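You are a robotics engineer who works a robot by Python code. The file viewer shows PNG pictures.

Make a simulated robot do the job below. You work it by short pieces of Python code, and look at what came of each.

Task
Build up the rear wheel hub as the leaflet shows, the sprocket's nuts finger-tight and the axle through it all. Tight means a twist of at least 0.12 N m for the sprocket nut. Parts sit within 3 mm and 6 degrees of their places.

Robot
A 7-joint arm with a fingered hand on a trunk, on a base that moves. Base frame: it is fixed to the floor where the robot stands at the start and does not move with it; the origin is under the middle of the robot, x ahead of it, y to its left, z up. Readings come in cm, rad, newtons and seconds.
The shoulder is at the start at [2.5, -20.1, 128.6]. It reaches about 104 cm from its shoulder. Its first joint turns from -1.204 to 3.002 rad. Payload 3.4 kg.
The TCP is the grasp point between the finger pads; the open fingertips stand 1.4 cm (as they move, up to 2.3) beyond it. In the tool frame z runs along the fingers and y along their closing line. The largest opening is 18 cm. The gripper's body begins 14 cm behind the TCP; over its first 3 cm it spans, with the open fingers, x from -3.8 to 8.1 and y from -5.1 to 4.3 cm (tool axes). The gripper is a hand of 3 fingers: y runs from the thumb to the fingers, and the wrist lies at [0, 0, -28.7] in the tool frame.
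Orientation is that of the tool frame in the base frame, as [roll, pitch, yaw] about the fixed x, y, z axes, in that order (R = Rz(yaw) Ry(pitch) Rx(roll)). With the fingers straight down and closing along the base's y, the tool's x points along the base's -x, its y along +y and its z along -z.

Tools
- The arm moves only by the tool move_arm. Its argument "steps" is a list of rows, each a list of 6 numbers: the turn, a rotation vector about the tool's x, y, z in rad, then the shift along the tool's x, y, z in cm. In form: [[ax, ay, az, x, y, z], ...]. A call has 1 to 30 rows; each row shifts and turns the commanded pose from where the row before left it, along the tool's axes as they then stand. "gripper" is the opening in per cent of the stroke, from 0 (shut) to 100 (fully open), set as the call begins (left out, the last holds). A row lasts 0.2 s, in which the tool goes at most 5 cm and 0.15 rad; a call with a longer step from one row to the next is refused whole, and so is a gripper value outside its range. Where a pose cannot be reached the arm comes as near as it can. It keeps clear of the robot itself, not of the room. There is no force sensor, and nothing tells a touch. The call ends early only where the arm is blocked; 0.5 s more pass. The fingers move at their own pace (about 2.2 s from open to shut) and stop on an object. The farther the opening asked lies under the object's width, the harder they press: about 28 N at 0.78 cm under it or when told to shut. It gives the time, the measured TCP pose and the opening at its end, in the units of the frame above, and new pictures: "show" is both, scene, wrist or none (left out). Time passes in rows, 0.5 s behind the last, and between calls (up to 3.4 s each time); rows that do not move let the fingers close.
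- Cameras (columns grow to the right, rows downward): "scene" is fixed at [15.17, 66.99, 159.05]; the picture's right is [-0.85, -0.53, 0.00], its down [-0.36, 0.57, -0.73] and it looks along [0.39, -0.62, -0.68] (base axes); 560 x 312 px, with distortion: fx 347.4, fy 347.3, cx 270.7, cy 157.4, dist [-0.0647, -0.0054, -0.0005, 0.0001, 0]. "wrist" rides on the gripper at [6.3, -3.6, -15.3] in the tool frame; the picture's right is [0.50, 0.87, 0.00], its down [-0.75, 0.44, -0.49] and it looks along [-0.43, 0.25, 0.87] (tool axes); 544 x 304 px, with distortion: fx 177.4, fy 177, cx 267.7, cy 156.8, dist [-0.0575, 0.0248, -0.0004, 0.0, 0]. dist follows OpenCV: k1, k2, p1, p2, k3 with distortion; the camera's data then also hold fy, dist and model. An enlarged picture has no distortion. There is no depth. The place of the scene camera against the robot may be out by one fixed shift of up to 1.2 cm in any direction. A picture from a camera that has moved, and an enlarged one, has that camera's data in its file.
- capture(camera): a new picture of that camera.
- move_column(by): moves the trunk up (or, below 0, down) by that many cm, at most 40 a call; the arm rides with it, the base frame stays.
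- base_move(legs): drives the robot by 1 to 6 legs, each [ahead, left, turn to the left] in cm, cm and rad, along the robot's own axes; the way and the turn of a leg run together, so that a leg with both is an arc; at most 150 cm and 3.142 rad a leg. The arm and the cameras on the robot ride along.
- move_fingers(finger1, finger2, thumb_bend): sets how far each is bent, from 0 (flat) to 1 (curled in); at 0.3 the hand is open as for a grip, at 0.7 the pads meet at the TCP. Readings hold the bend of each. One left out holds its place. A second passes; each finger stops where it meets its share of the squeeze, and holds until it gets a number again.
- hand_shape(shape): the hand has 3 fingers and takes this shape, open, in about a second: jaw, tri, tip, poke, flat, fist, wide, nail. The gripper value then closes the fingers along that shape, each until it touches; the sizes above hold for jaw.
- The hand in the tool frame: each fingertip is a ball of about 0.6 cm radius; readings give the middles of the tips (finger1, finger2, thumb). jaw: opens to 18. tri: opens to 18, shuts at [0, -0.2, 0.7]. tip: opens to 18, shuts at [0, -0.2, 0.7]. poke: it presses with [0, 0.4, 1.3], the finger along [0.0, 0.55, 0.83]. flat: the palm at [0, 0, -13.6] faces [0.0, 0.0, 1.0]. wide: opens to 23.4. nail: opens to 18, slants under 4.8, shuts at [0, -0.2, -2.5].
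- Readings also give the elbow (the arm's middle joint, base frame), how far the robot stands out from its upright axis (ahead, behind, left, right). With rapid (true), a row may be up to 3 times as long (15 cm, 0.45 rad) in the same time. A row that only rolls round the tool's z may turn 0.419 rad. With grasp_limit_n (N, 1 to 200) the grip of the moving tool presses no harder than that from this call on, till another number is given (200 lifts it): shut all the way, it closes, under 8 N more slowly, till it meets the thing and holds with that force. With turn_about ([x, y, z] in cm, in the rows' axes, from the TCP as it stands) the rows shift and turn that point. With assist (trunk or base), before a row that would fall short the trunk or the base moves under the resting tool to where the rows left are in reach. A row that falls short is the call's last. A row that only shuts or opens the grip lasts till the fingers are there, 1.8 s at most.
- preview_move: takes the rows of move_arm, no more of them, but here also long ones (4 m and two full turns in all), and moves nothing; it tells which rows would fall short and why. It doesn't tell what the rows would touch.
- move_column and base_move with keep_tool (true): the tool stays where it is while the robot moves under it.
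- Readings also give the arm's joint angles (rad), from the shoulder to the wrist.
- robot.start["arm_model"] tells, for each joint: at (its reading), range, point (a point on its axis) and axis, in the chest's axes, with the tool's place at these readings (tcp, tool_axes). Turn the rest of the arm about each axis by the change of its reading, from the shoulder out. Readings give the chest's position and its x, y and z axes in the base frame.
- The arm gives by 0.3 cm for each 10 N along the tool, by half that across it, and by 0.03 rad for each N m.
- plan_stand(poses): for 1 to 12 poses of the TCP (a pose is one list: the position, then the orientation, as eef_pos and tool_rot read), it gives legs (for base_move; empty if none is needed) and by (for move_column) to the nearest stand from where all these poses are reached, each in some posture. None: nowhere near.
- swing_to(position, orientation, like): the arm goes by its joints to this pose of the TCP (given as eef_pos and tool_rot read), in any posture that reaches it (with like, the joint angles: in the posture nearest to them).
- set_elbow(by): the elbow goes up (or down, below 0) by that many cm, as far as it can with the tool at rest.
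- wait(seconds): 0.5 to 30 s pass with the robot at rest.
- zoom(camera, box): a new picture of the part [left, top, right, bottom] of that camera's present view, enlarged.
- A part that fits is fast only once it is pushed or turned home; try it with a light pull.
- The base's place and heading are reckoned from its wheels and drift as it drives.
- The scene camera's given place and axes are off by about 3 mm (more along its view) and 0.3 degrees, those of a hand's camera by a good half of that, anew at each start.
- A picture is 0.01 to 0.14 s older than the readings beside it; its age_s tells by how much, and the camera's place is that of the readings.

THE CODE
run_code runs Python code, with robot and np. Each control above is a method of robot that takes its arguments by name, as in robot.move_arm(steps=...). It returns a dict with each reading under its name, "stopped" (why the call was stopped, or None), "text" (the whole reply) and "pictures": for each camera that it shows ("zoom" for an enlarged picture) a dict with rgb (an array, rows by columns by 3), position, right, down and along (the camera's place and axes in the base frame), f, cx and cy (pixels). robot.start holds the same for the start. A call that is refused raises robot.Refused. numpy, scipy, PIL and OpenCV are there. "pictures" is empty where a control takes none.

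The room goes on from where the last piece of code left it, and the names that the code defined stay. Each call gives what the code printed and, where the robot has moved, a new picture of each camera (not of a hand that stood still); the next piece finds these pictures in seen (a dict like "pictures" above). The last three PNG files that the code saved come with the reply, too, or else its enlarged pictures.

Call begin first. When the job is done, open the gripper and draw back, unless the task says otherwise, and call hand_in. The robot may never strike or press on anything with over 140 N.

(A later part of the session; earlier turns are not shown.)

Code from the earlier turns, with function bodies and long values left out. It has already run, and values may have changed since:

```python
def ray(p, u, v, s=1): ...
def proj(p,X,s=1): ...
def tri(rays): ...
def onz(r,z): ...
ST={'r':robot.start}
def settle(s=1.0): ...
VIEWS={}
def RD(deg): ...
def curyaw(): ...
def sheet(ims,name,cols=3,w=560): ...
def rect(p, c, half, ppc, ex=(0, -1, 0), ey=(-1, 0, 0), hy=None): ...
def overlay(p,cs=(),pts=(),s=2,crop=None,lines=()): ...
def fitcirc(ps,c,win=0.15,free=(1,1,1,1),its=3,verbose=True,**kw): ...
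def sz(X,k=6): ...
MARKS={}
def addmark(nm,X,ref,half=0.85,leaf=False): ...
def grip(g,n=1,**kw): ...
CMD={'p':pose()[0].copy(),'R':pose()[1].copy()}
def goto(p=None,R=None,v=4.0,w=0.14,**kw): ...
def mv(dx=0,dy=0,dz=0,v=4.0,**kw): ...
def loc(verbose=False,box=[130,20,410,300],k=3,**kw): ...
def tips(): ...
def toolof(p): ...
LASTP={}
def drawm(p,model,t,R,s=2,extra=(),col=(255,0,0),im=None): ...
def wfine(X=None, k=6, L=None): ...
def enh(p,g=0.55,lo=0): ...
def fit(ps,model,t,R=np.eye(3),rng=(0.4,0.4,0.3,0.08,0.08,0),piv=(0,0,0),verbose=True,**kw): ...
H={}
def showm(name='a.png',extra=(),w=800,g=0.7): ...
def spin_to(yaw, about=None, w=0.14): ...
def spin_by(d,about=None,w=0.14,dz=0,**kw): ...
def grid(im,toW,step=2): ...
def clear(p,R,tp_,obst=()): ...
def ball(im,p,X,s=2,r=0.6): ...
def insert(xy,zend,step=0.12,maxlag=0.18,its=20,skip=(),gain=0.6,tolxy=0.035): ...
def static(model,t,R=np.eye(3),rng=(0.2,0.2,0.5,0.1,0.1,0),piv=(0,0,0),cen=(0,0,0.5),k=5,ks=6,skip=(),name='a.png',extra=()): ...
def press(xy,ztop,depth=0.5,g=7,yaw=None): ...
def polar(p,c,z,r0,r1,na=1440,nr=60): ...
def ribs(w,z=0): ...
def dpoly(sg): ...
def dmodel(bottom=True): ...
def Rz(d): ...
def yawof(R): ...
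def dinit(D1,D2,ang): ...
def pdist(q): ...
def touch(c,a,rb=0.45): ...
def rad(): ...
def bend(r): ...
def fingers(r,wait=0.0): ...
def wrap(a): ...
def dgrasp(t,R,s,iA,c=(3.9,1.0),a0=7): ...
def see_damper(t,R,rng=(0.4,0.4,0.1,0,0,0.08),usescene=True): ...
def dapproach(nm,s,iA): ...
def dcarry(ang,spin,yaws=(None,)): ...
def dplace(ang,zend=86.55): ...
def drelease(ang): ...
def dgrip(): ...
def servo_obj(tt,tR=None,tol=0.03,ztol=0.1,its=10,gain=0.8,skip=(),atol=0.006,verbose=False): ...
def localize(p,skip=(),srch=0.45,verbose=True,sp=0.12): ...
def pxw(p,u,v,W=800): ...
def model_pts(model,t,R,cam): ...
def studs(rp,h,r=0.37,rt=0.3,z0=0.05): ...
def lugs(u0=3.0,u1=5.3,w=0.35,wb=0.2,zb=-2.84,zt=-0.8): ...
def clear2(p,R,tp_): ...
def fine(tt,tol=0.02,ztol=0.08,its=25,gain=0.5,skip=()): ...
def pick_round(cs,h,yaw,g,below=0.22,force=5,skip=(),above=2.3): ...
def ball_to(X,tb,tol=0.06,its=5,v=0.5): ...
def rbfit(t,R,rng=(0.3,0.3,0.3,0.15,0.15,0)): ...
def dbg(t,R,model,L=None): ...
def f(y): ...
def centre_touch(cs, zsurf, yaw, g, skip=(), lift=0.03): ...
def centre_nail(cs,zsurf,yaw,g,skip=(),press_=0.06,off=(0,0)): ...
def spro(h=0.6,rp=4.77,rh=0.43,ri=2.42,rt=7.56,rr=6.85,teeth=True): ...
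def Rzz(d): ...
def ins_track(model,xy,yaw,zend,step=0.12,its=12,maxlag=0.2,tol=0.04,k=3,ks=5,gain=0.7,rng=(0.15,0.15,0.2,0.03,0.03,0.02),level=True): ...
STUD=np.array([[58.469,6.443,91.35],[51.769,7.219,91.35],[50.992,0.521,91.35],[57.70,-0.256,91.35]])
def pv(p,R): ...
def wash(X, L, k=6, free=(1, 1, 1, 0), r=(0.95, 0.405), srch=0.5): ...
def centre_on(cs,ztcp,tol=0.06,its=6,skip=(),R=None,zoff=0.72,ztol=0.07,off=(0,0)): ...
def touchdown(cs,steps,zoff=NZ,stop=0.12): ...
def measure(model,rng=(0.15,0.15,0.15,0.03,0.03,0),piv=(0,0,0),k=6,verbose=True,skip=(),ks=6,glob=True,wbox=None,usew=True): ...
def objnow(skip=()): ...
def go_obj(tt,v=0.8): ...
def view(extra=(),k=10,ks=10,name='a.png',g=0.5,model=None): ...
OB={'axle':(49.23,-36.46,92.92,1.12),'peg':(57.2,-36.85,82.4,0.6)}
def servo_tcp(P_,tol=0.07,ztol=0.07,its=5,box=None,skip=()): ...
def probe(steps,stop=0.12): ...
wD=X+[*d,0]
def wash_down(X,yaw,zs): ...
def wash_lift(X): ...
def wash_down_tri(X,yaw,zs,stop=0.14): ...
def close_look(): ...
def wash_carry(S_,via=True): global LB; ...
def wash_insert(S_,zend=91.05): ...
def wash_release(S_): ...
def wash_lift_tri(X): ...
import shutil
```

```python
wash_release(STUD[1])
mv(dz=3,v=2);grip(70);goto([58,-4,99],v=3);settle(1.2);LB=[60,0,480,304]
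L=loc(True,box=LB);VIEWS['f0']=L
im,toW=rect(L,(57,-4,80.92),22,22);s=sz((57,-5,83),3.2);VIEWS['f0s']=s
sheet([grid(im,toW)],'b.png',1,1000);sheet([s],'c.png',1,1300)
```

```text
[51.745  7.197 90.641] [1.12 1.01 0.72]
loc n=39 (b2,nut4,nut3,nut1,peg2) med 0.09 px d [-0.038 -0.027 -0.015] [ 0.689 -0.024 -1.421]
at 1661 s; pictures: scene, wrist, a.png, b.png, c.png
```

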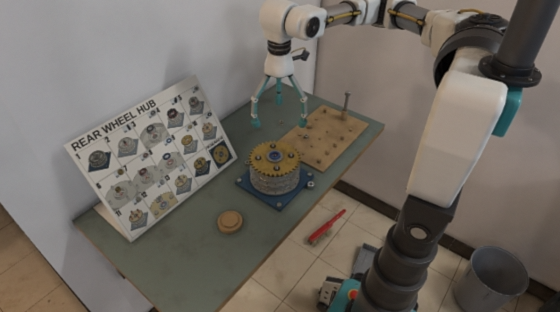

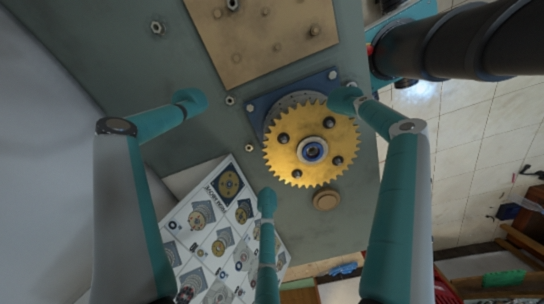

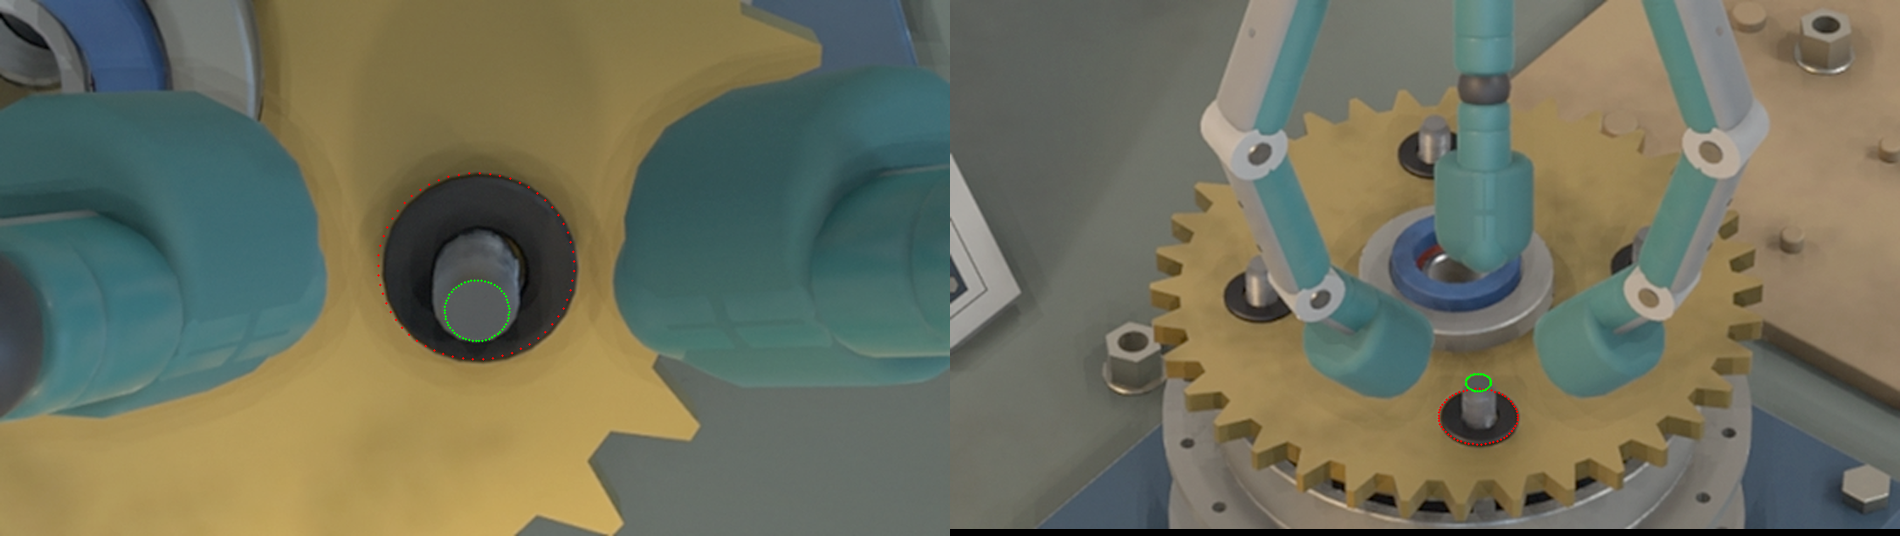

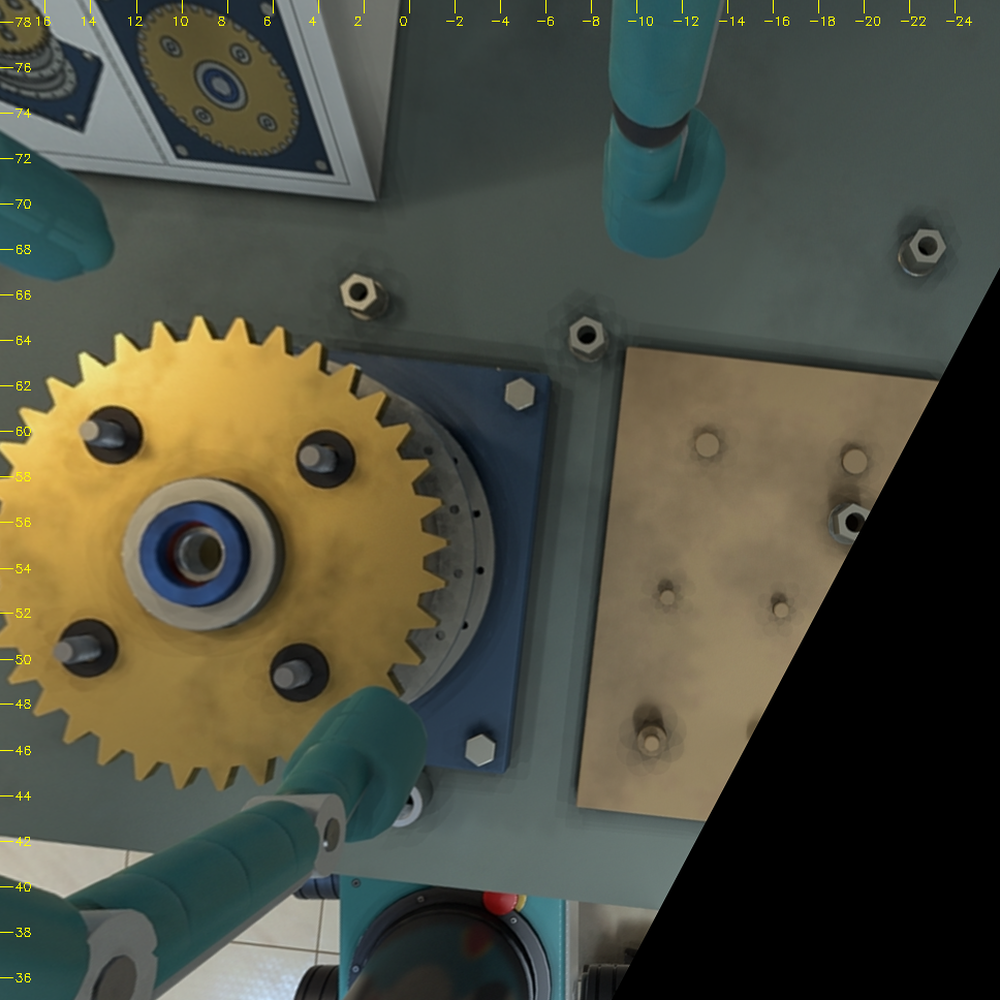

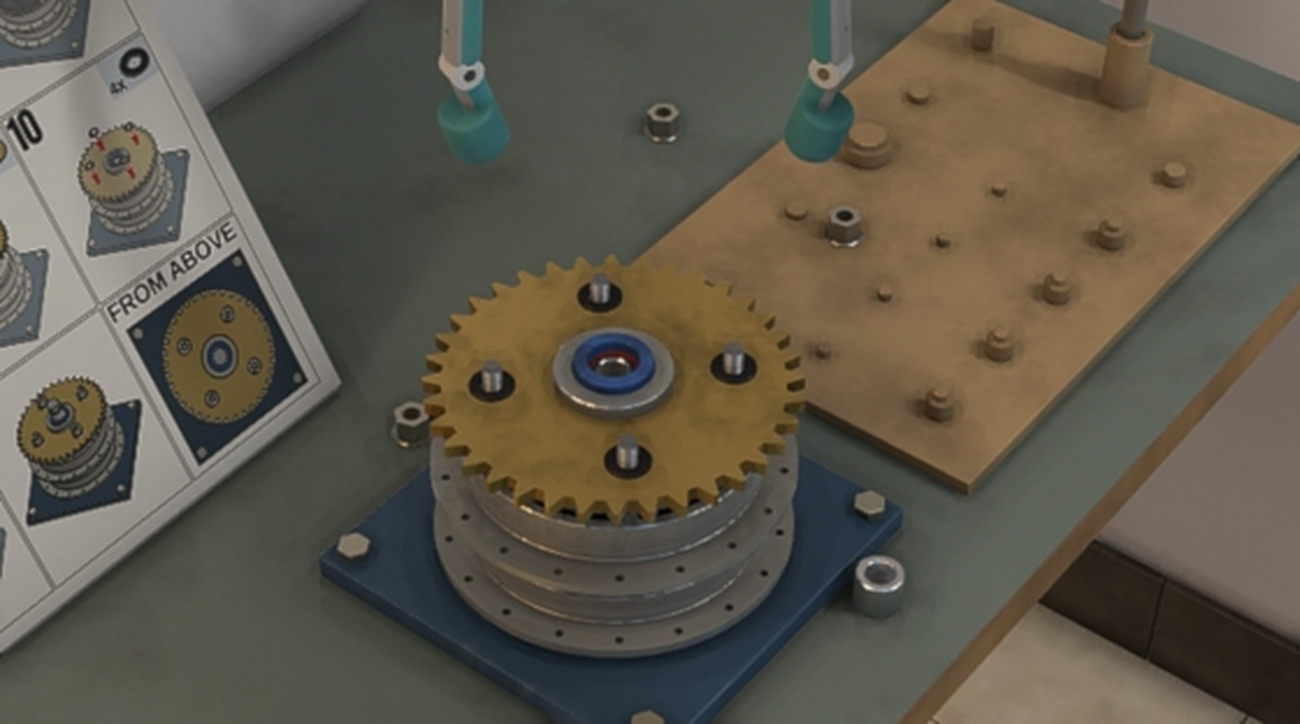

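```python
L=VIEWS['f0']
b4=onz(ray(L,*proj(L,np.array([61.65,-4.85,80.92]))),81.88);print(b4)
addmark('b4',b4,L);addmark('bc2',[63.7,-9.6,80.92],L,half=1.0);addmark('bc3',[43.5,-7.45,80.92],L,half=1.0)
addmark('spg',[56.48,23.73,82.1],L,half=2.6)
sheet([rect(L,MARKS[k]['X'],MARKS[k]['half'],60)[0] for k in ('b4','bc2','bc3','spg')],'b.png',4,300)
N1=np.array([67.97,-22.62,81.40])
grip(25);goto([*N1[:2],97],v=3);goto([*N1[:2],85.5],v=3);settle(0.8);LB=[40,0,500,304]
L=loc(True,box=LB);w=wfine(N1-[0,0,0.6],8,L=L);s=sz(N1-[0,0,0.6],14);VIEWS['n1w']=w;VIEWS['n1s']=s
sheet([enh(w,0.7),enh(s,0.7)],'a.png',2,950)
```

```text
[61.458 -5.014 81.88 ]
loc n=10 (b2,nut4,nut3,nut1,nut2,pg6) med 0.25 px d [-0.094  0.028  0.009] [ 0.371 -0.921  0.232]
at 1667 s; pictures: scene, wrist, b.png, a.png
```

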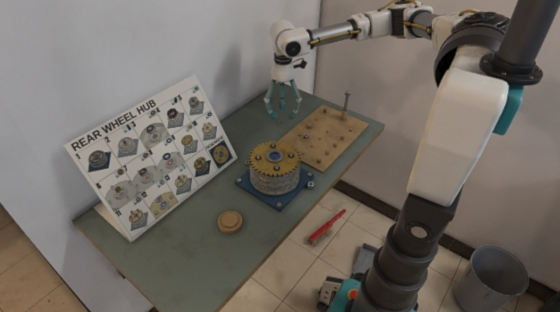

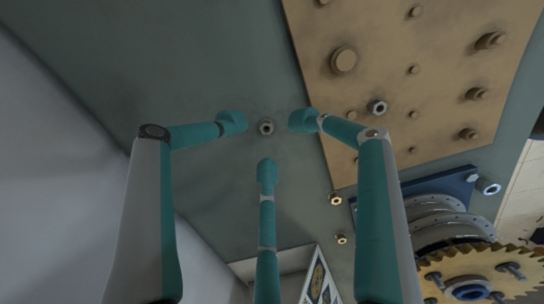

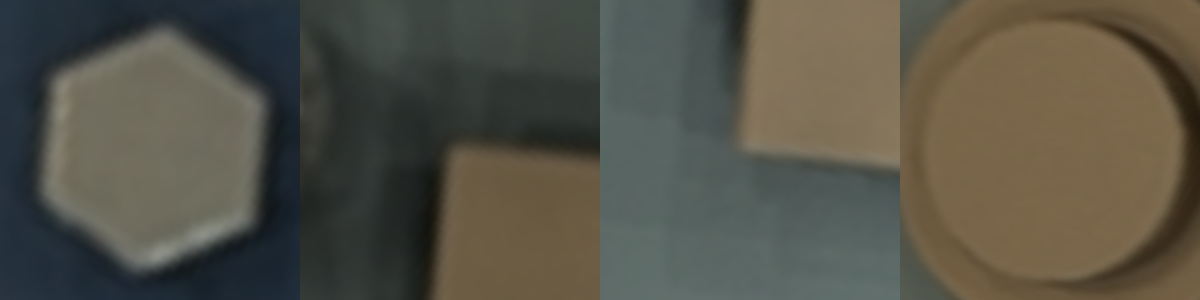

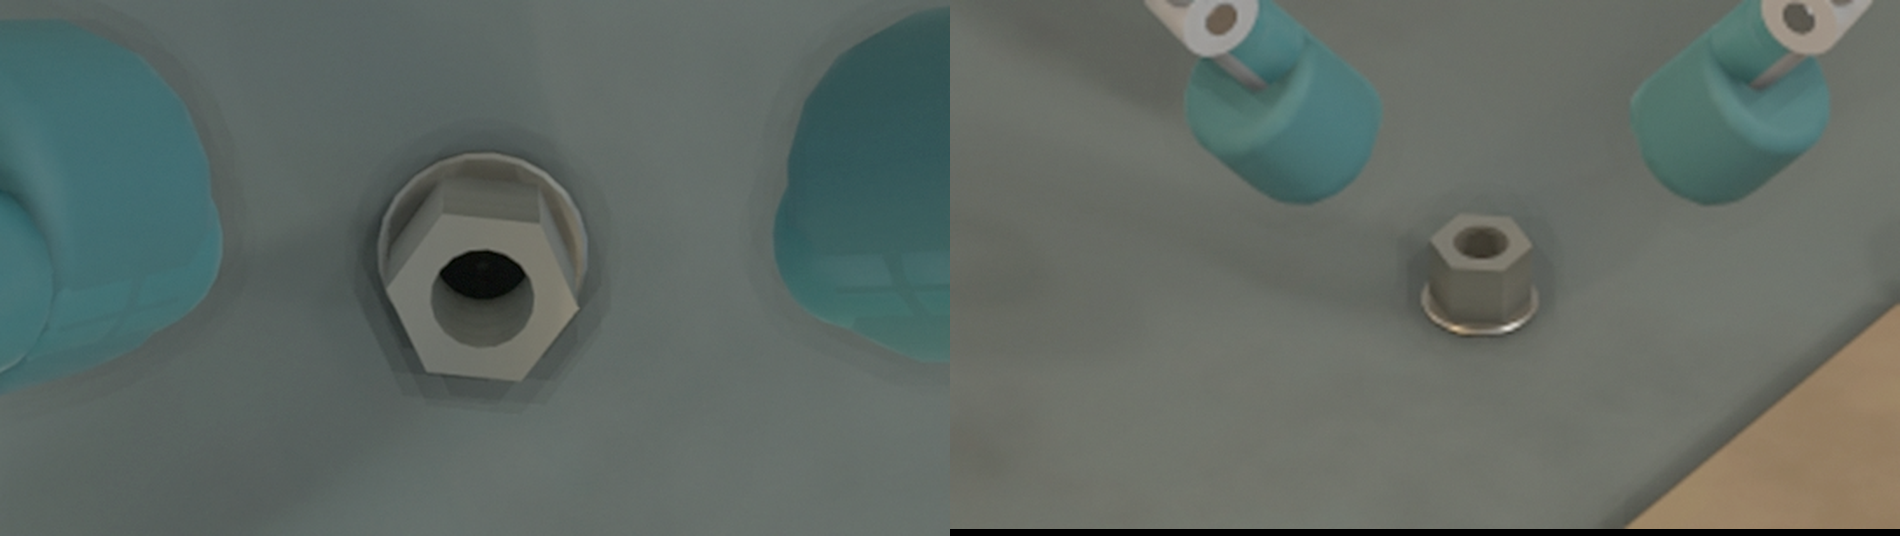

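```python
w,s=VIEWS['n1w'],VIEWS['n1s']
X,e=tri([pxw(w,483,299,950),pxw(s,1481-950,242,950)]);print(X,e)
cb=fitcirc([w,s],[*X,0.44],0.06)
hv=np.array([onz(pxw(w,u,v,950),cb[2]) for u,v in [(441,214),(539,222),(578,309),(522,381),(428,372),(388,290)]]);c=hv.mean(0)
print(c,np.linalg.norm(hv-c,axis=1),np.degrees(np.arctan2(*(hv-c)[:,1::-1].T))%60)
cf=fitcirc([w],[cb[0],cb[1],80.22,0.96],0.06,free=(0,0,0,1))
def nutmodel(h=1.28,rb=0.44,rc=0.83,rf=0.96):
    m=[('c',h,rb,'all',48),('c',0.08,rf,'near',60)]
    V=[np.array([rc*np.cos(a),rc*np.sin(a),h]) for a in np.radians(60*np.arange(7))]
    for i in range(6): m.append(('l',V[i],V[i+1]))
    return m
sp=sz((56.48,23.73,82),8);cp=fitcirc([VIEWS['f0'],sp],[56.48,23.73,82.05,2.25],0.12)
sheet([overlay(enh(p,0.7),[cb,cf,(cb[0],cb[1],80.12,cf[3]),(cb[0],cb[1],80.12,cb[3])]) for p in (w,s)]+[overlay(sp,[cp])],'a.png',2,950)
```

```text
[ 67.94  -22.614  81.419] [0.007, 0.007]
circle [ 67.949 -22.616  81.411   0.427] n 143 inl 141 med 0.005
[ 67.95  -22.611  81.411] [0.808 0.811 0.802 0.806 0.801 0.792] [26.81  27.043 25.561 26.264 26.487 26.295]
circle [ 67.949 -22.616  80.22    0.896] n 53 inl 44 med 0.014
circle [56.473 23.738 82.03   2.26 ] n 144 inl 126 med 0.010
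at 1667 s; pictures: a.png
```

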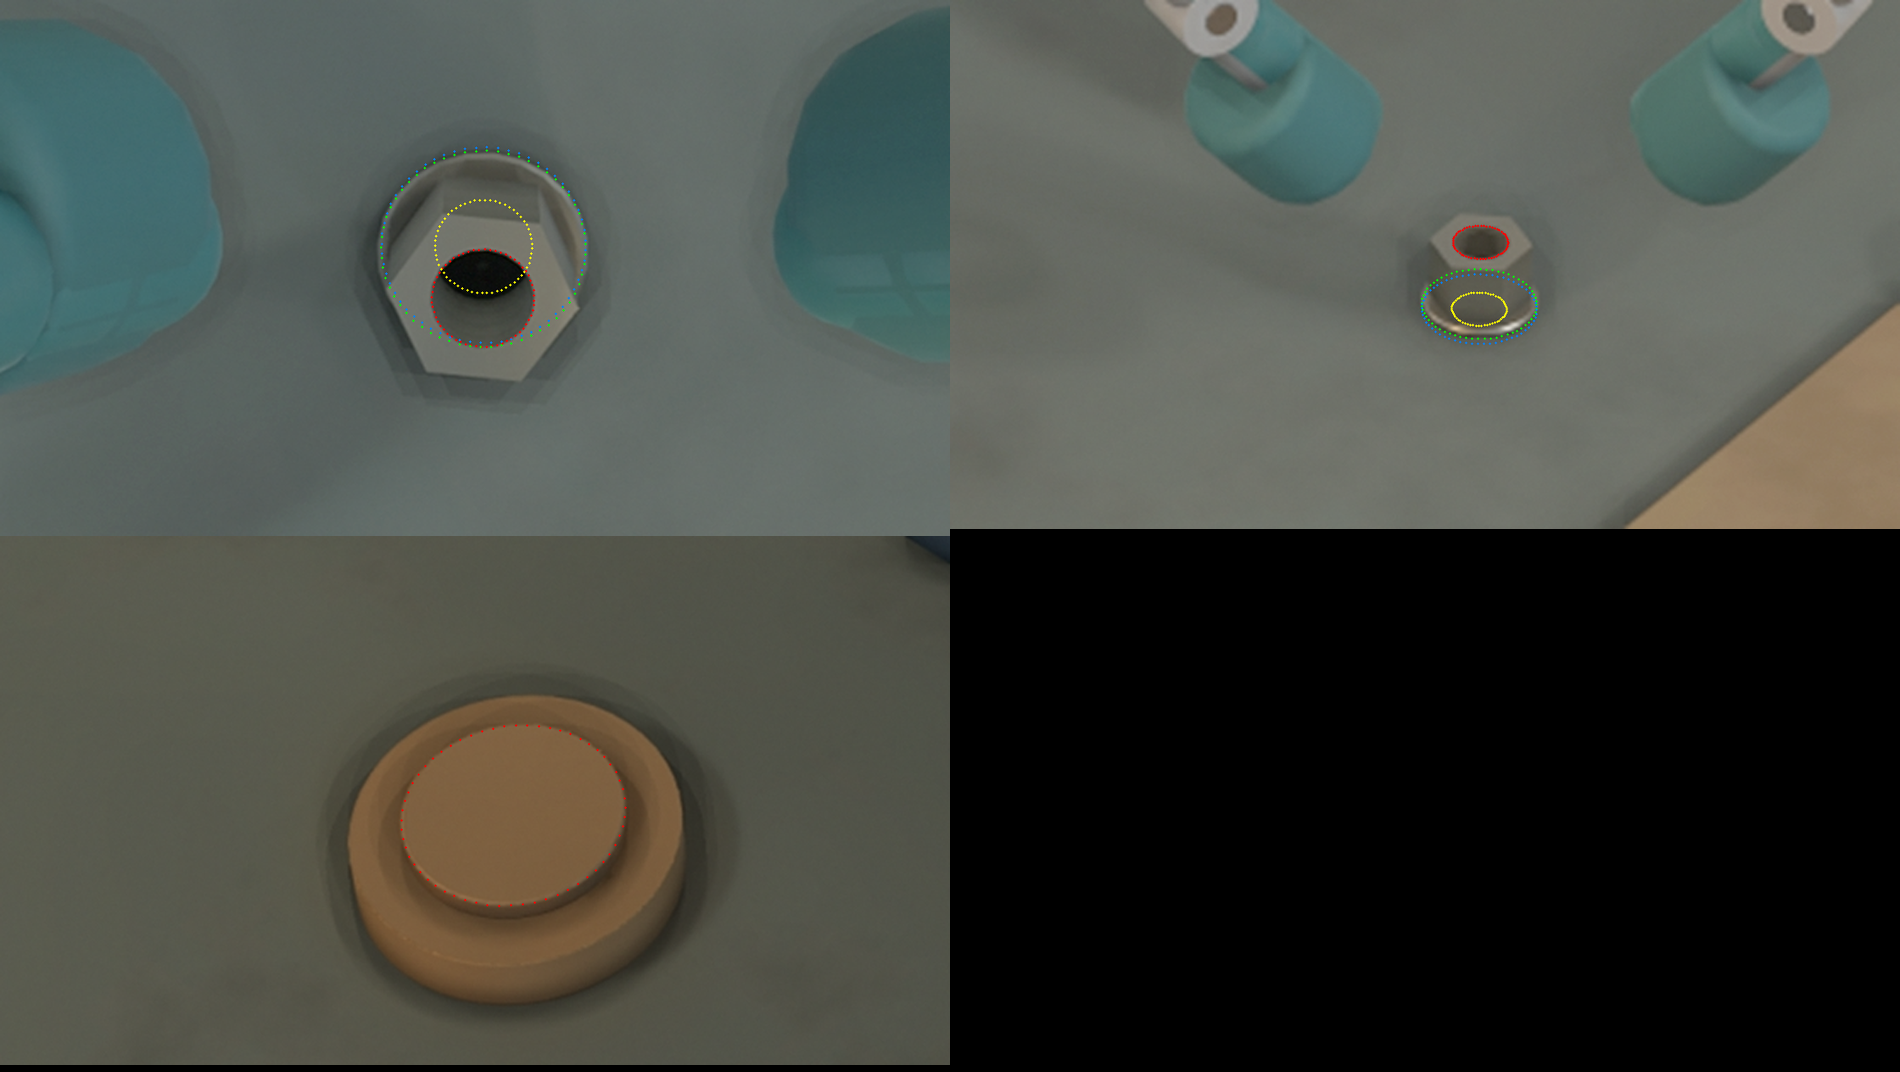

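```python
addmark('spg',[56.473,23.738,82.03],VIEWS['f0'],half=2.6)
def nutmodel(h=1.29,rb=0.427,rc=0.803,rf=0.9,flange=True):
    m=[('c',h,rb,'all',48)]+([('c',0.14,rf,'near',60)] if flange else [])
    V=[np.array([rc*np.cos(a),rc*np.sin(a),h]) for a in np.radians(60*np.arange(7))]
    for i in range(6): m.append(('l',V[i],V[i+1]))
    return m
M_n=nutmodel();M_nt=nutmodel(flange=False)
def pick_nut(X,al,yaw,force=6,g=13):
    # X: top centre
    cs=[(*X,0.427)];z=X[2]-1.29+0.82+0.72
    goto(np.r_[X[:2],CMD['p'][2]],RD(yaw),v=2,gripper=g);goto(np.r_[X[:2],z+2.2],v=1.5)
    cs=centre_on(cs,z+2.2,0.1,3,ztol=0.12);mv(dz=-2.1,v=0.6);cs=centre_on(cs,z,0.05,8,ztol=0.06);tp,TR=toolof(LASTP['L'])
    H.update(t=TR.T@(np.r_[cs[0][:2],X[2]-1.29]-tp),R=TR.T@Rzz(al),cen=(0,0,0.8));print(H['t'])
    i0=close_look();r=grip(0,grasp_limit_n=force);settle(1.2);print(rad(),tips()[:,2]);i1=close_look()
    mv(dz=1.0,v=0.5);settle(0.5);print(rad());i2=close_look();settle(3);i3=close_look();print(rad());sheet([enh(i) for i in (i0,i1,i2,i3)],'b.png',2,700)
OLDM['nut1']=MARKS.pop('nut1')
pick_nut(cb[:3],26.4,26.4)
t,R=measure(M_n,rng=(0.2,0.2,0.2,0.1,0.1,0.1),piv=(0,0,0.8),k=8,ks=10);print(H['t'],H['R'][:,2]);showm(w=900)
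```

```text
centre 1 err [0.051 0.081 0.013] score 2.93 n 4 at [ 67.984 -22.626] zax [-0.005 -0.005]
  centre 1 err [ 0.034 -0.009 -0.009] score 3.36 n 3 at [ 67.949 -22.641] zax [-0.004 -0.002]
[-0.031 -0.023  1.549]
[1.01 1.14 1.21] [0.66 0.67 0.7 ]
[1.01 1.14 1.21]
[1.01 1.14 1.21]
track t [ 67.965 -22.693  81.204] axis [0.003 0.007 1.   ] tilt 0.5 yaw 27.4 [(71, 71), (66, 36)]
[-0.033 -0.075  1.558] [ 0.002  0.004 -1.   ]
at 1680 s; pictures: scene, wrist, b.png, a.png
```

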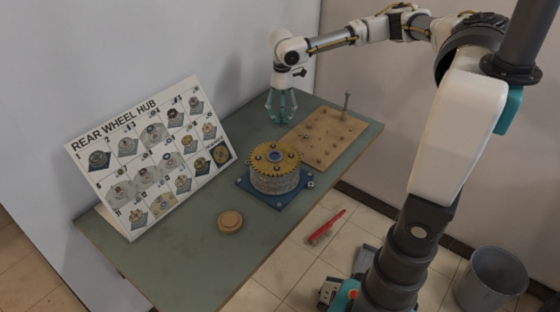

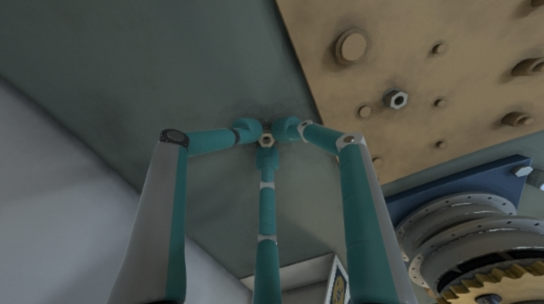

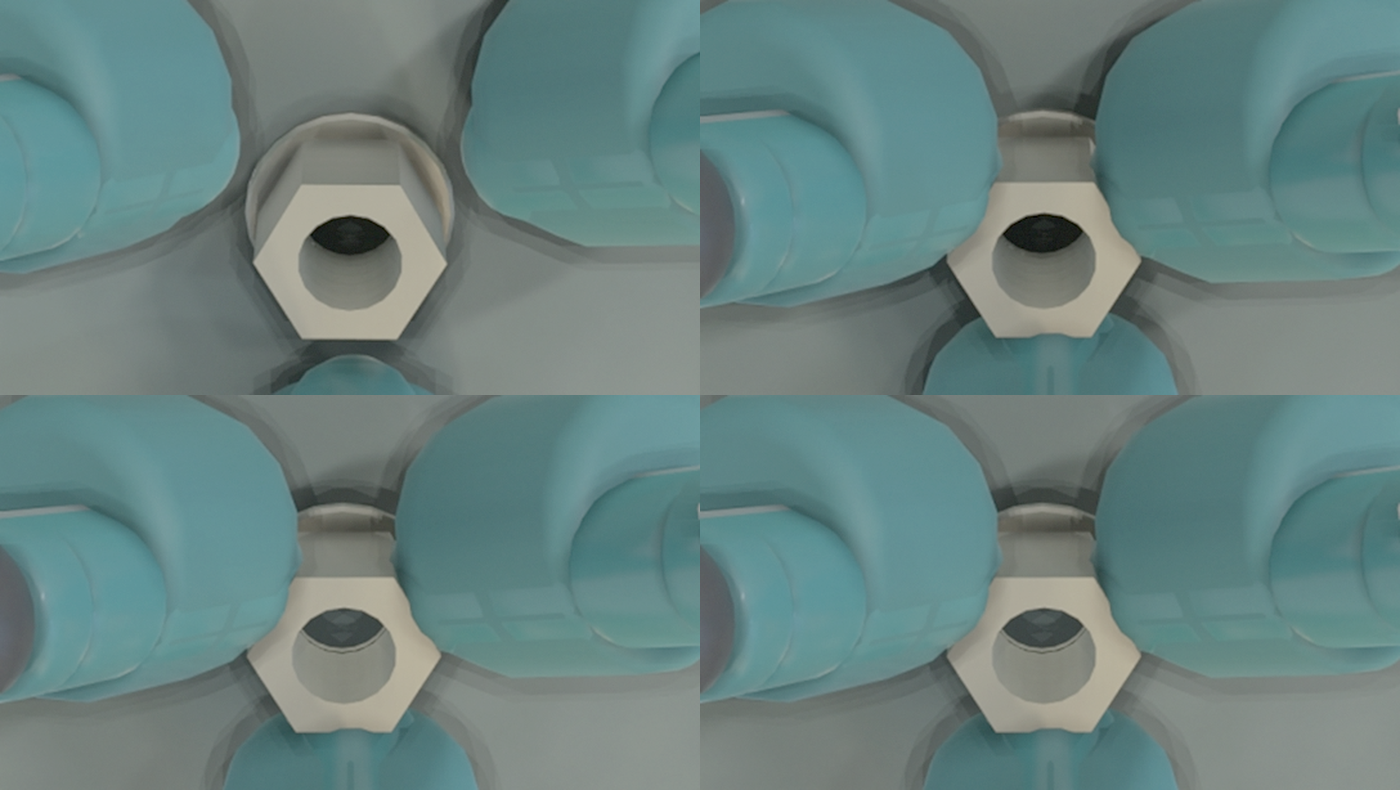

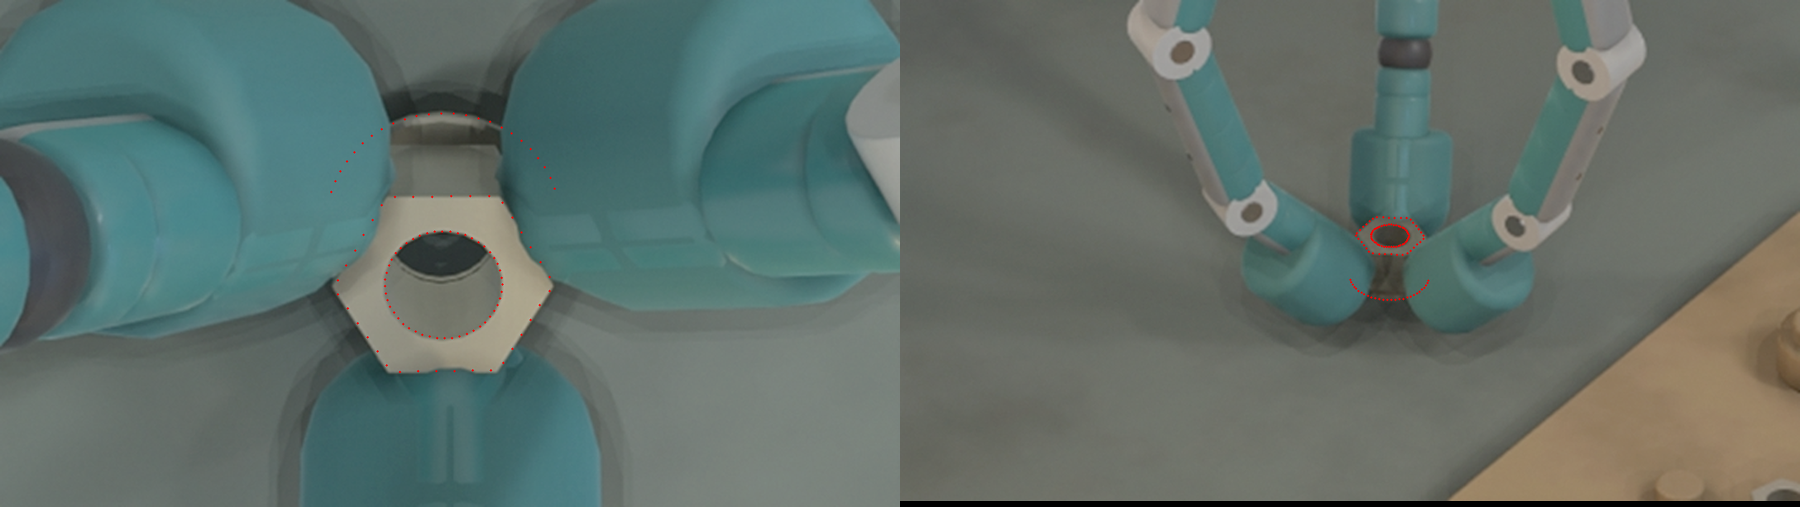

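```python
def nut_carry(S_):
    global LB
    mv(dz=3,v=1.0);mv(dz=97-CMD['p'][2],v=2.5);print(rad())
    goto([S_[0]+0.15,S_[1]+0.35,97],v=2.5);spin_to(32,w=0.1);mv(dz=-2.7,v=1);settle(0.8);print(rad())
    LB=[100,0,480,304]
    t,R=measure(M_n,rng=(0.15,0.15,0.15,0.05,0.05,0.08),piv=(0,0,0.8),k=8,ks=10);print(H['t'],H['R'][:,2],H['L']['nloc'])
    ims=[drawm(enh(p,0.7),M_n,t,R) for p in (H['w'],H['s'])]
    servo_obj([*S_[:2],91.8],tol=0.1,ztol=0.12,atol=0.012,its=4);fine([*S_[:2],91.5],tol=0.025,ztol=0.07,gain=0.6)
    ims+=view([(*S_,0.295)],name=None,g=0.7);sheet(ims,'a.png',2,900)
nut_carry(STUD[3])
```

```text
[1.01 1.14 1.21]
[1.01 1.14 1.21]
track t [57.871 -0.311 92.76 ] axis [0.02  0.003 1.   ] tilt 1.2 yaw 32.1 [(71, 71), (70, 64)]
[-0.042 -0.077  1.521] [-0.012 -0.007 -1.   ] 28
  servo_obj 1 err [-0.034  0.011 -0.086] ang 0.002
  fine 6 [-0.024 -0.005  0.051]
  obj [57.724 -0.25  91.449]
at 1697 s; pictures: scene, wrist, a.png
```

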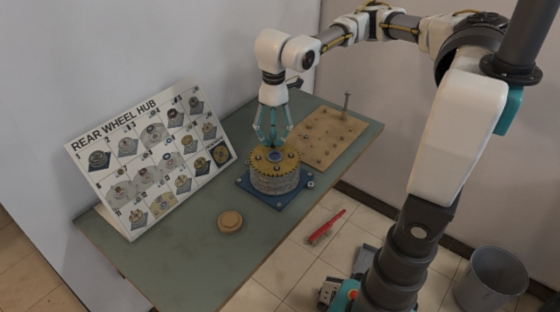

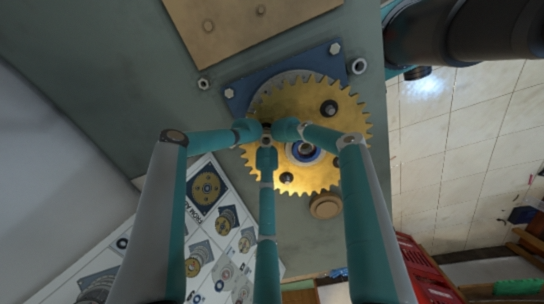

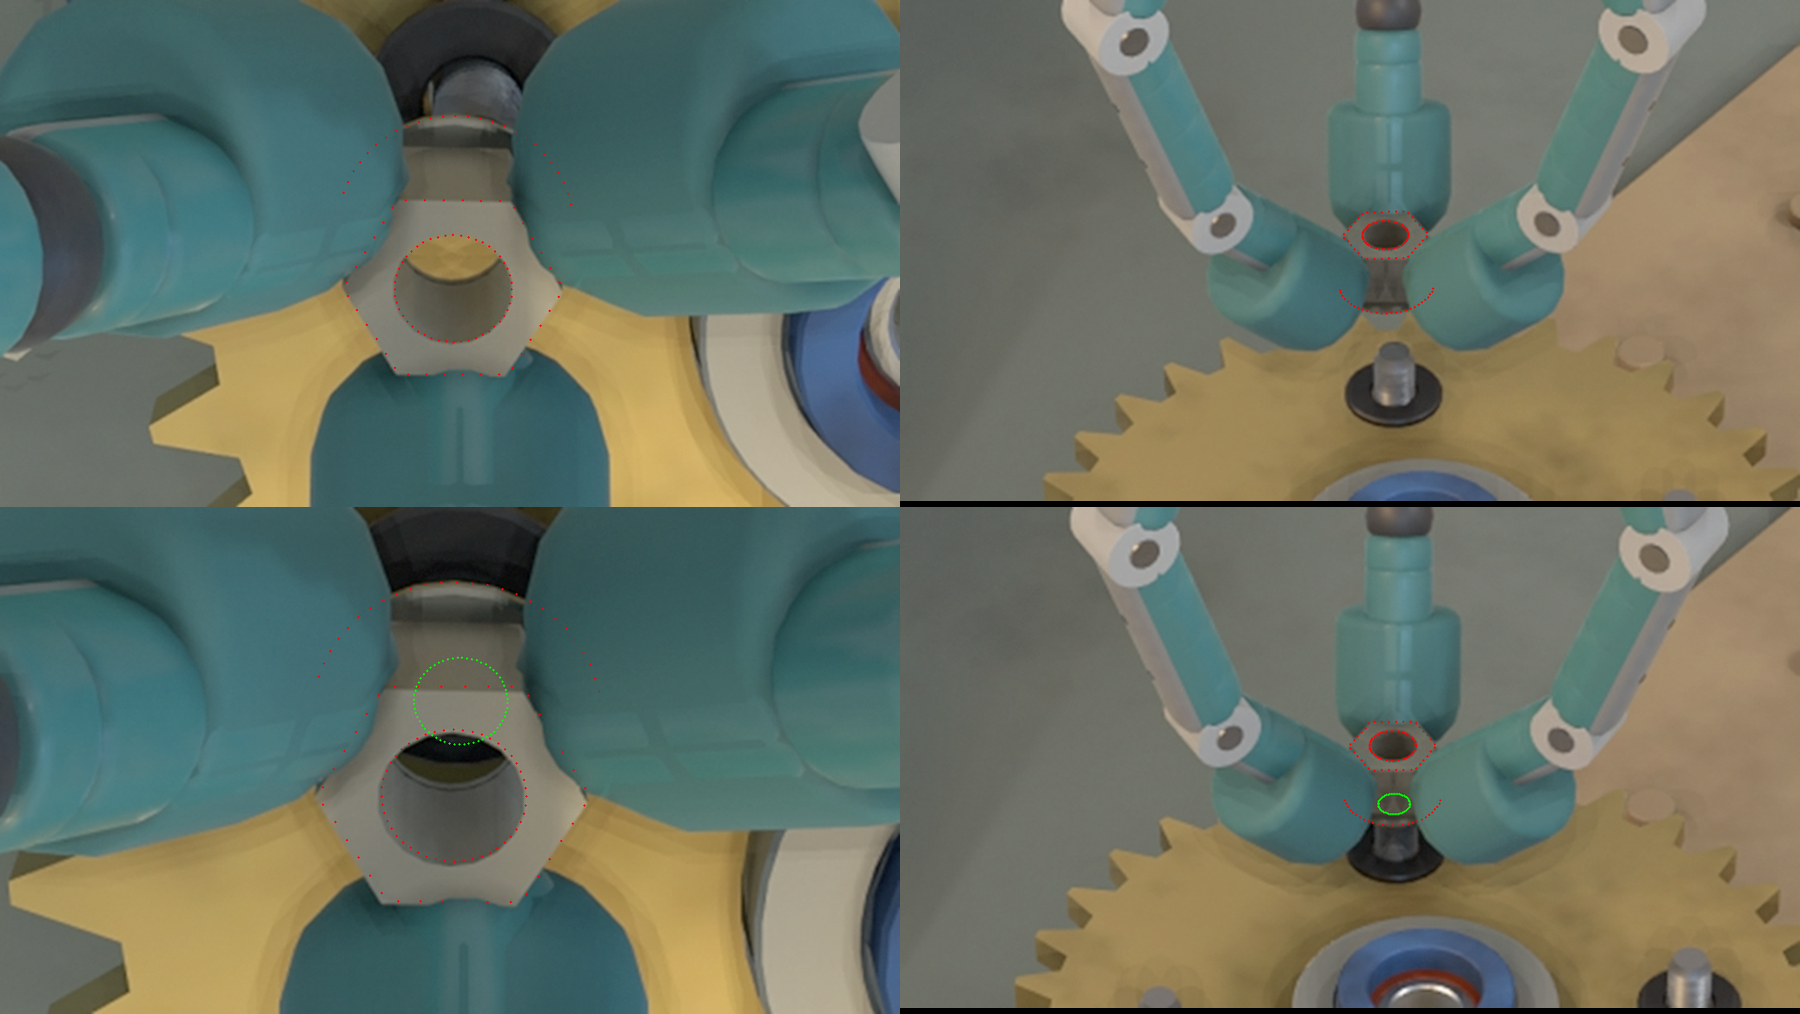

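```python
S_=STUD[3]
ins_track(M_n,S_[:2],None,90.4,step=0.1,its=12,maxlag=0.16,k=8,ks=10,rng=(0.1,0.1,0.15,0.04,0.04,0.05))
showm(w=900,extra=[(*S_,0.295)]);print(rad(),tips()[:,2])
```

```text
it 0 obj [57.736 -0.262 91.447] exy [-0.036  0.006] ax [0.007 0.016] yaw 31.85 lag 0.00 Ht [-0.045 -0.093  1.523]
  it 1 obj [57.737 -0.269 91.449] exy [-0.037  0.013] ax [0.006 0.02 ] yaw 31.63 lag 0.10 Ht [-0.043 -0.099  1.521]
  it 2 obj [57.712 -0.222 91.331] exy [-0.012 -0.034] ax [0.005 0.012] yaw 32.00 lag 0.08 Ht [-0.021 -0.115  1.517]
  it 3 obj [57.769 -0.248 91.206] exy [-0.069 -0.008] ax [-0.003  0.016] yaw 32.15 lag 0.06 Ht [-0.028 -0.119  1.524]
  it 4 obj [57.655 -0.28  91.181] exy [0.045 0.024] ax [-0.005  0.019] yaw 31.64 lag 0.03 Ht [-0.034 -0.108  1.526]
  it 5 obj [57.715 -0.277 91.065] exy [-0.015  0.021] ax [0.003 0.017] yaw 31.71 lag 0.02 Ht [-0.04  -0.1    1.555]
  it 6 obj [57.716 -0.278 91.071] exy [-0.016  0.022] ax [0.002 0.017] yaw 31.74 lag 0.12 Ht [-0.04  -0.1    1.554]
  it 7 obj [57.652 -0.307 90.944] exy [0.048 0.051] ax [0.002 0.012] yaw 31.72 lag 0.10 Ht [-0.027 -0.102  1.522]
  it 8 obj [57.646 -0.243 90.828] exy [ 0.054 -0.013] ax [-0.004  0.018] yaw 31.82 lag 0.08 Ht [-0.027 -0.11   1.522]
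  it 9 obj [57.672 -0.262 90.703] exy [0.028 0.006] ax [0.006 0.007] yaw 31.91 lag 0.06 Ht [-0.038 -0.116  1.522]
  it 10 obj [57.668 -0.259 90.701] exy [0.032 0.003] ax [0.009 0.005] yaw 31.92 lag 0.15 Ht [-0.022 -0.132  1.489]
  it 11 obj [57.671 -0.26  90.702] exy [0.029 0.004] ax [0.007 0.006] yaw 31.95 lag 0.25 Ht [-0.008 -0.112  1.476]
[0.99 1.1  1.23] [0.69 0.74 0.59]
at 1707 s; pictures: scene, wrist, a.png
```

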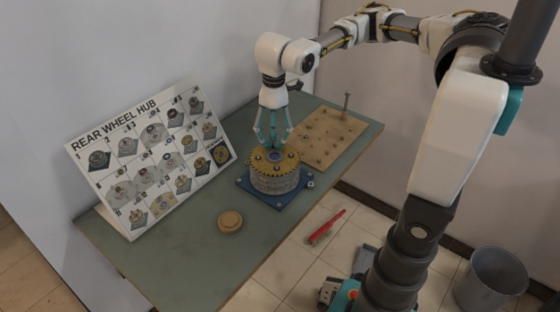

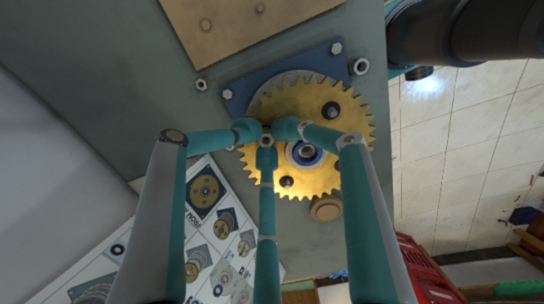

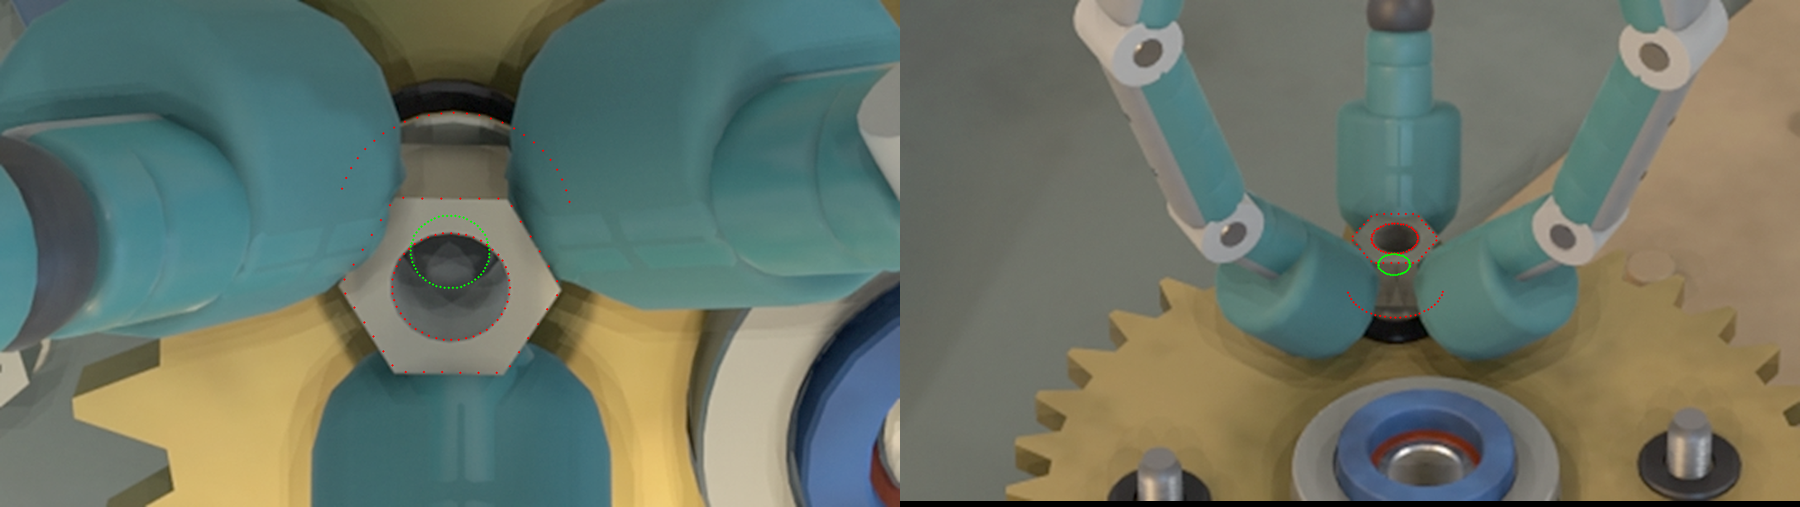

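```python
def nut_meas(glob=False,tag='',rng=(0.12,0.12,0.15,0.04,0.04,0.15),model=None):
    t,R=measure(model or M_n,rng=rng,piv=(0,0,0.8),k=8,ks=10,glob=glob,verbose=False);tp,TR=toolof(H['L'])
    print(tag,'nut',t,'ax',R[:2,2],'yaw %.1f'%np.degrees(np.arctan2(R[1,0],R[0,0])),'| hand %.1f'%np.degrees(np.arctan2(-TR[1,0],-TR[0,0])),'Ht',H['t'],'lagz %.2f'%(tp[2]-CMD['p'][2]),'n',H['L']['nloc'],'rad',rad())
    return t,R
def turn(d,dz=0,w=0.14):
    return spin_by(d,CMD['p']+CMD['R']@H['t'],w=w,dz=dz)
LB=[40,0,500,304]
mv(dz=0.06,v=0.2);ims=[]
for i in range(2):
    turn(-60,-0.02);settle(0.5);t,R=nut_meas();ims+=[drawm(enh(p,0.7),M_n,t,R) for p in (H['w'],H['s'])]
sheet(ims,'a.png',2,900)
```

```text
nut [57.708 -0.287 90.669] ax [0.005 0.015] yaw -26.0 | hand -28.2 Ht [ 0.008 -0.144  1.47 ] lagz 0.11 n 34 rad [0.99 1.04 1.23]
 nut [57.718 -0.328 90.584] ax [0.009 0.006] yaw -86.6 | hand -87.7 Ht [-0.033 -0.14   1.559] lagz 0.13 n 21 rad [0.99 0.98 1.29]
at 1713 s; pictures: scene, wrist, a.png
```

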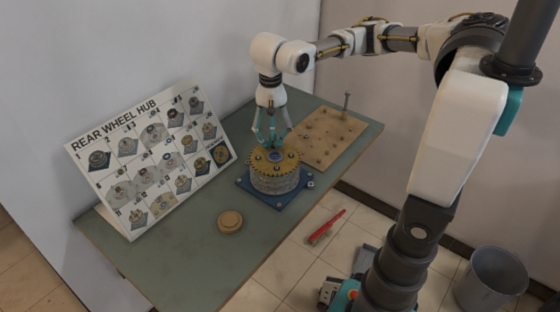

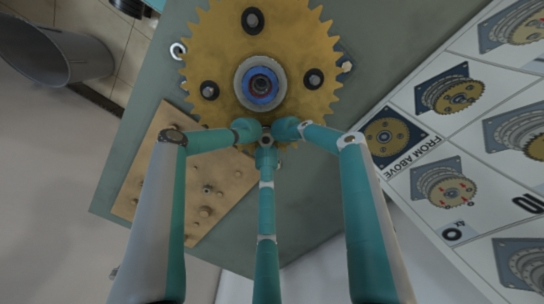

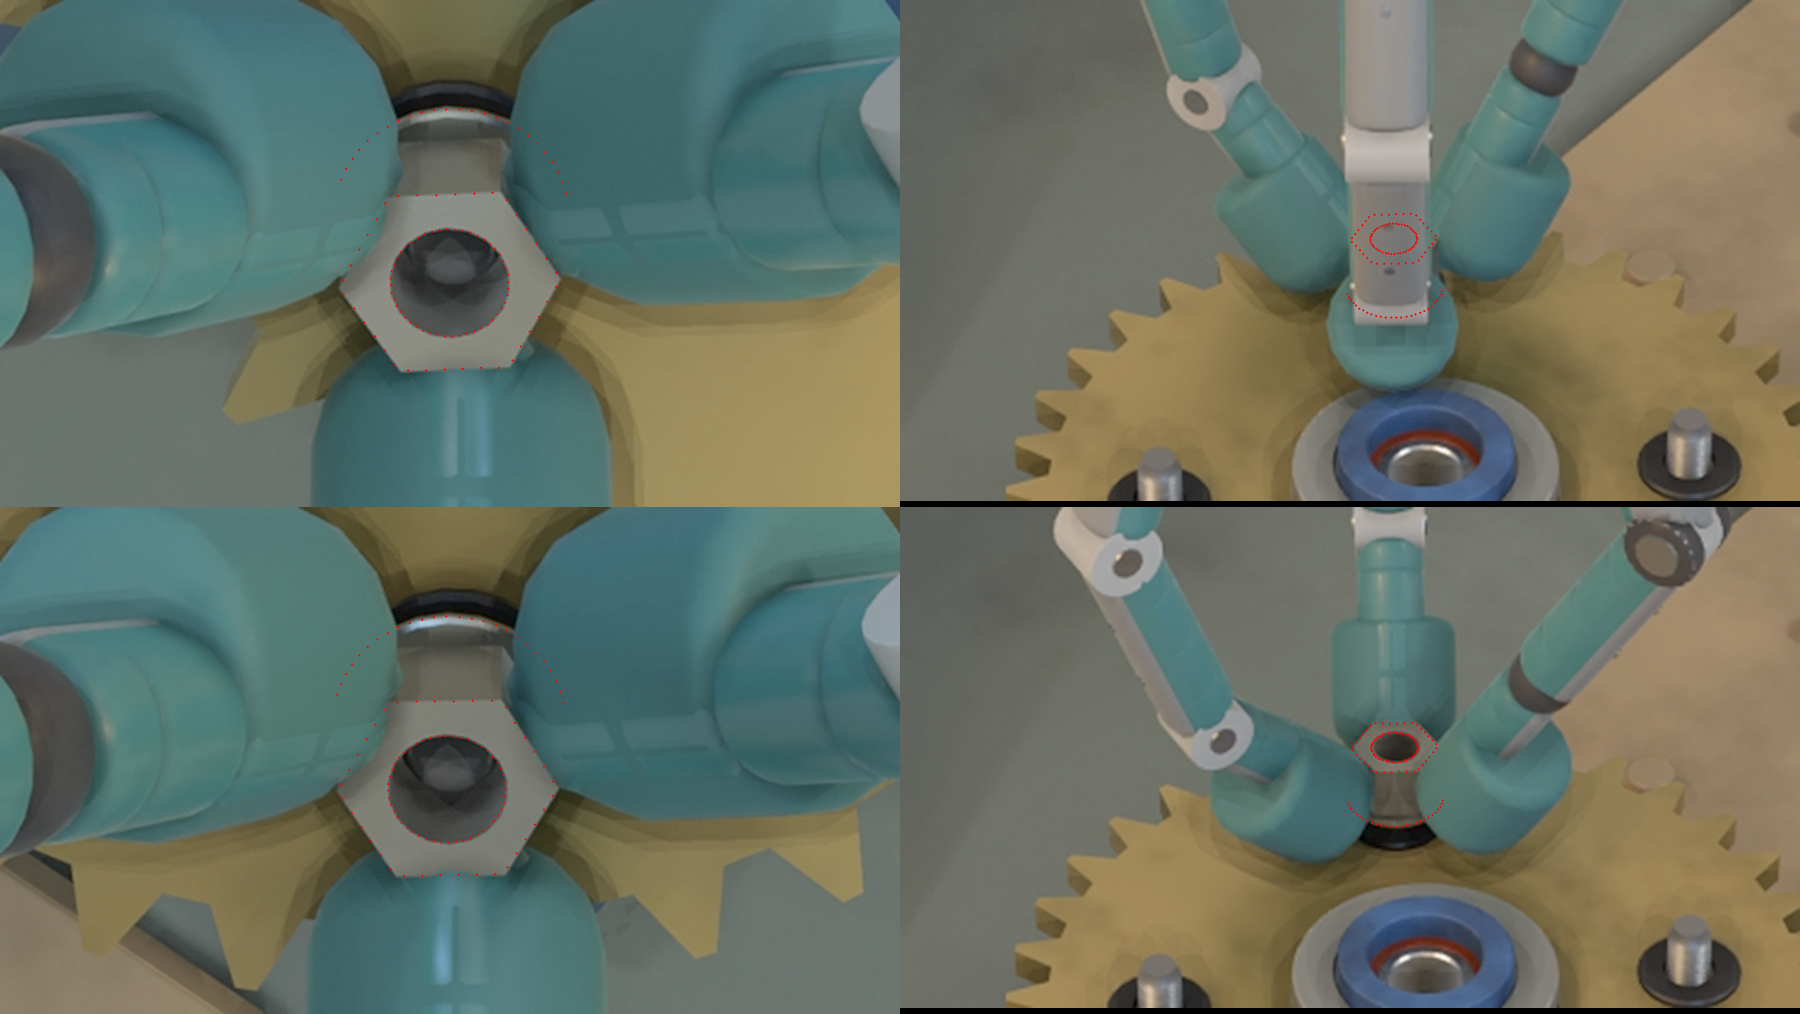

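```python
turn(-72,-0.04);settle(0.5);t,R=nut_meas();print(ST['r']['joint angles']);NUT=dict(t=t,R=R)
grip(11);settle(0.6);mv(dz=0.1,v=0.2)
spin_by(192,w=0.25);settle(0.6)
def nut_free(t0,R0,name='a.png',rng=(0.12,0.12,0.25,0.03,0.03,0.3)):
    L=loc(box=LB);c=np.array(t0)+[0,0,0.8];w=wfine(c,8,L=L);s=sz(c,10)
    t,R=fit([w,s],M_n,t0,R0,rng,(0,0,0.8));NUT.update(t=t,R=R,L=L,w=w,s=s)
    if name: sheet([drawm(enh(p,0.7),M_n,t,R,extra=[(*S_,0.295)]) for p in (w,s)],name,2,900)
    return t,R
t,R=nut_free(np.r_[S_[:2],t[2]],Rzz(np.degrees(np.arctan2(R[1,0],R[0,0]))));print(toolof(NUT['L'])[0],curyaw())
```

```text
nut [57.644 -0.331 90.596] ax [ 0.014 -0.008] yaw -158.5 | hand -159.7 Ht [-0.096 -0.19   1.599] lagz 0.22 n 7 rad [0.92 1.13 1.29]
[1.107, 0.675, -1.26, 2.176, 1.281, -1.785, 2.63]
track t [57.68  -0.261 90.639] axis [ 0.004 -0.002  1.   ] tilt 0.2 yaw -158.0 [(104, 99), (101, 78)]
[57.854 -0.446 92.241] 31.947705738195285
at 1722 s; pictures: scene, wrist, a.png
```

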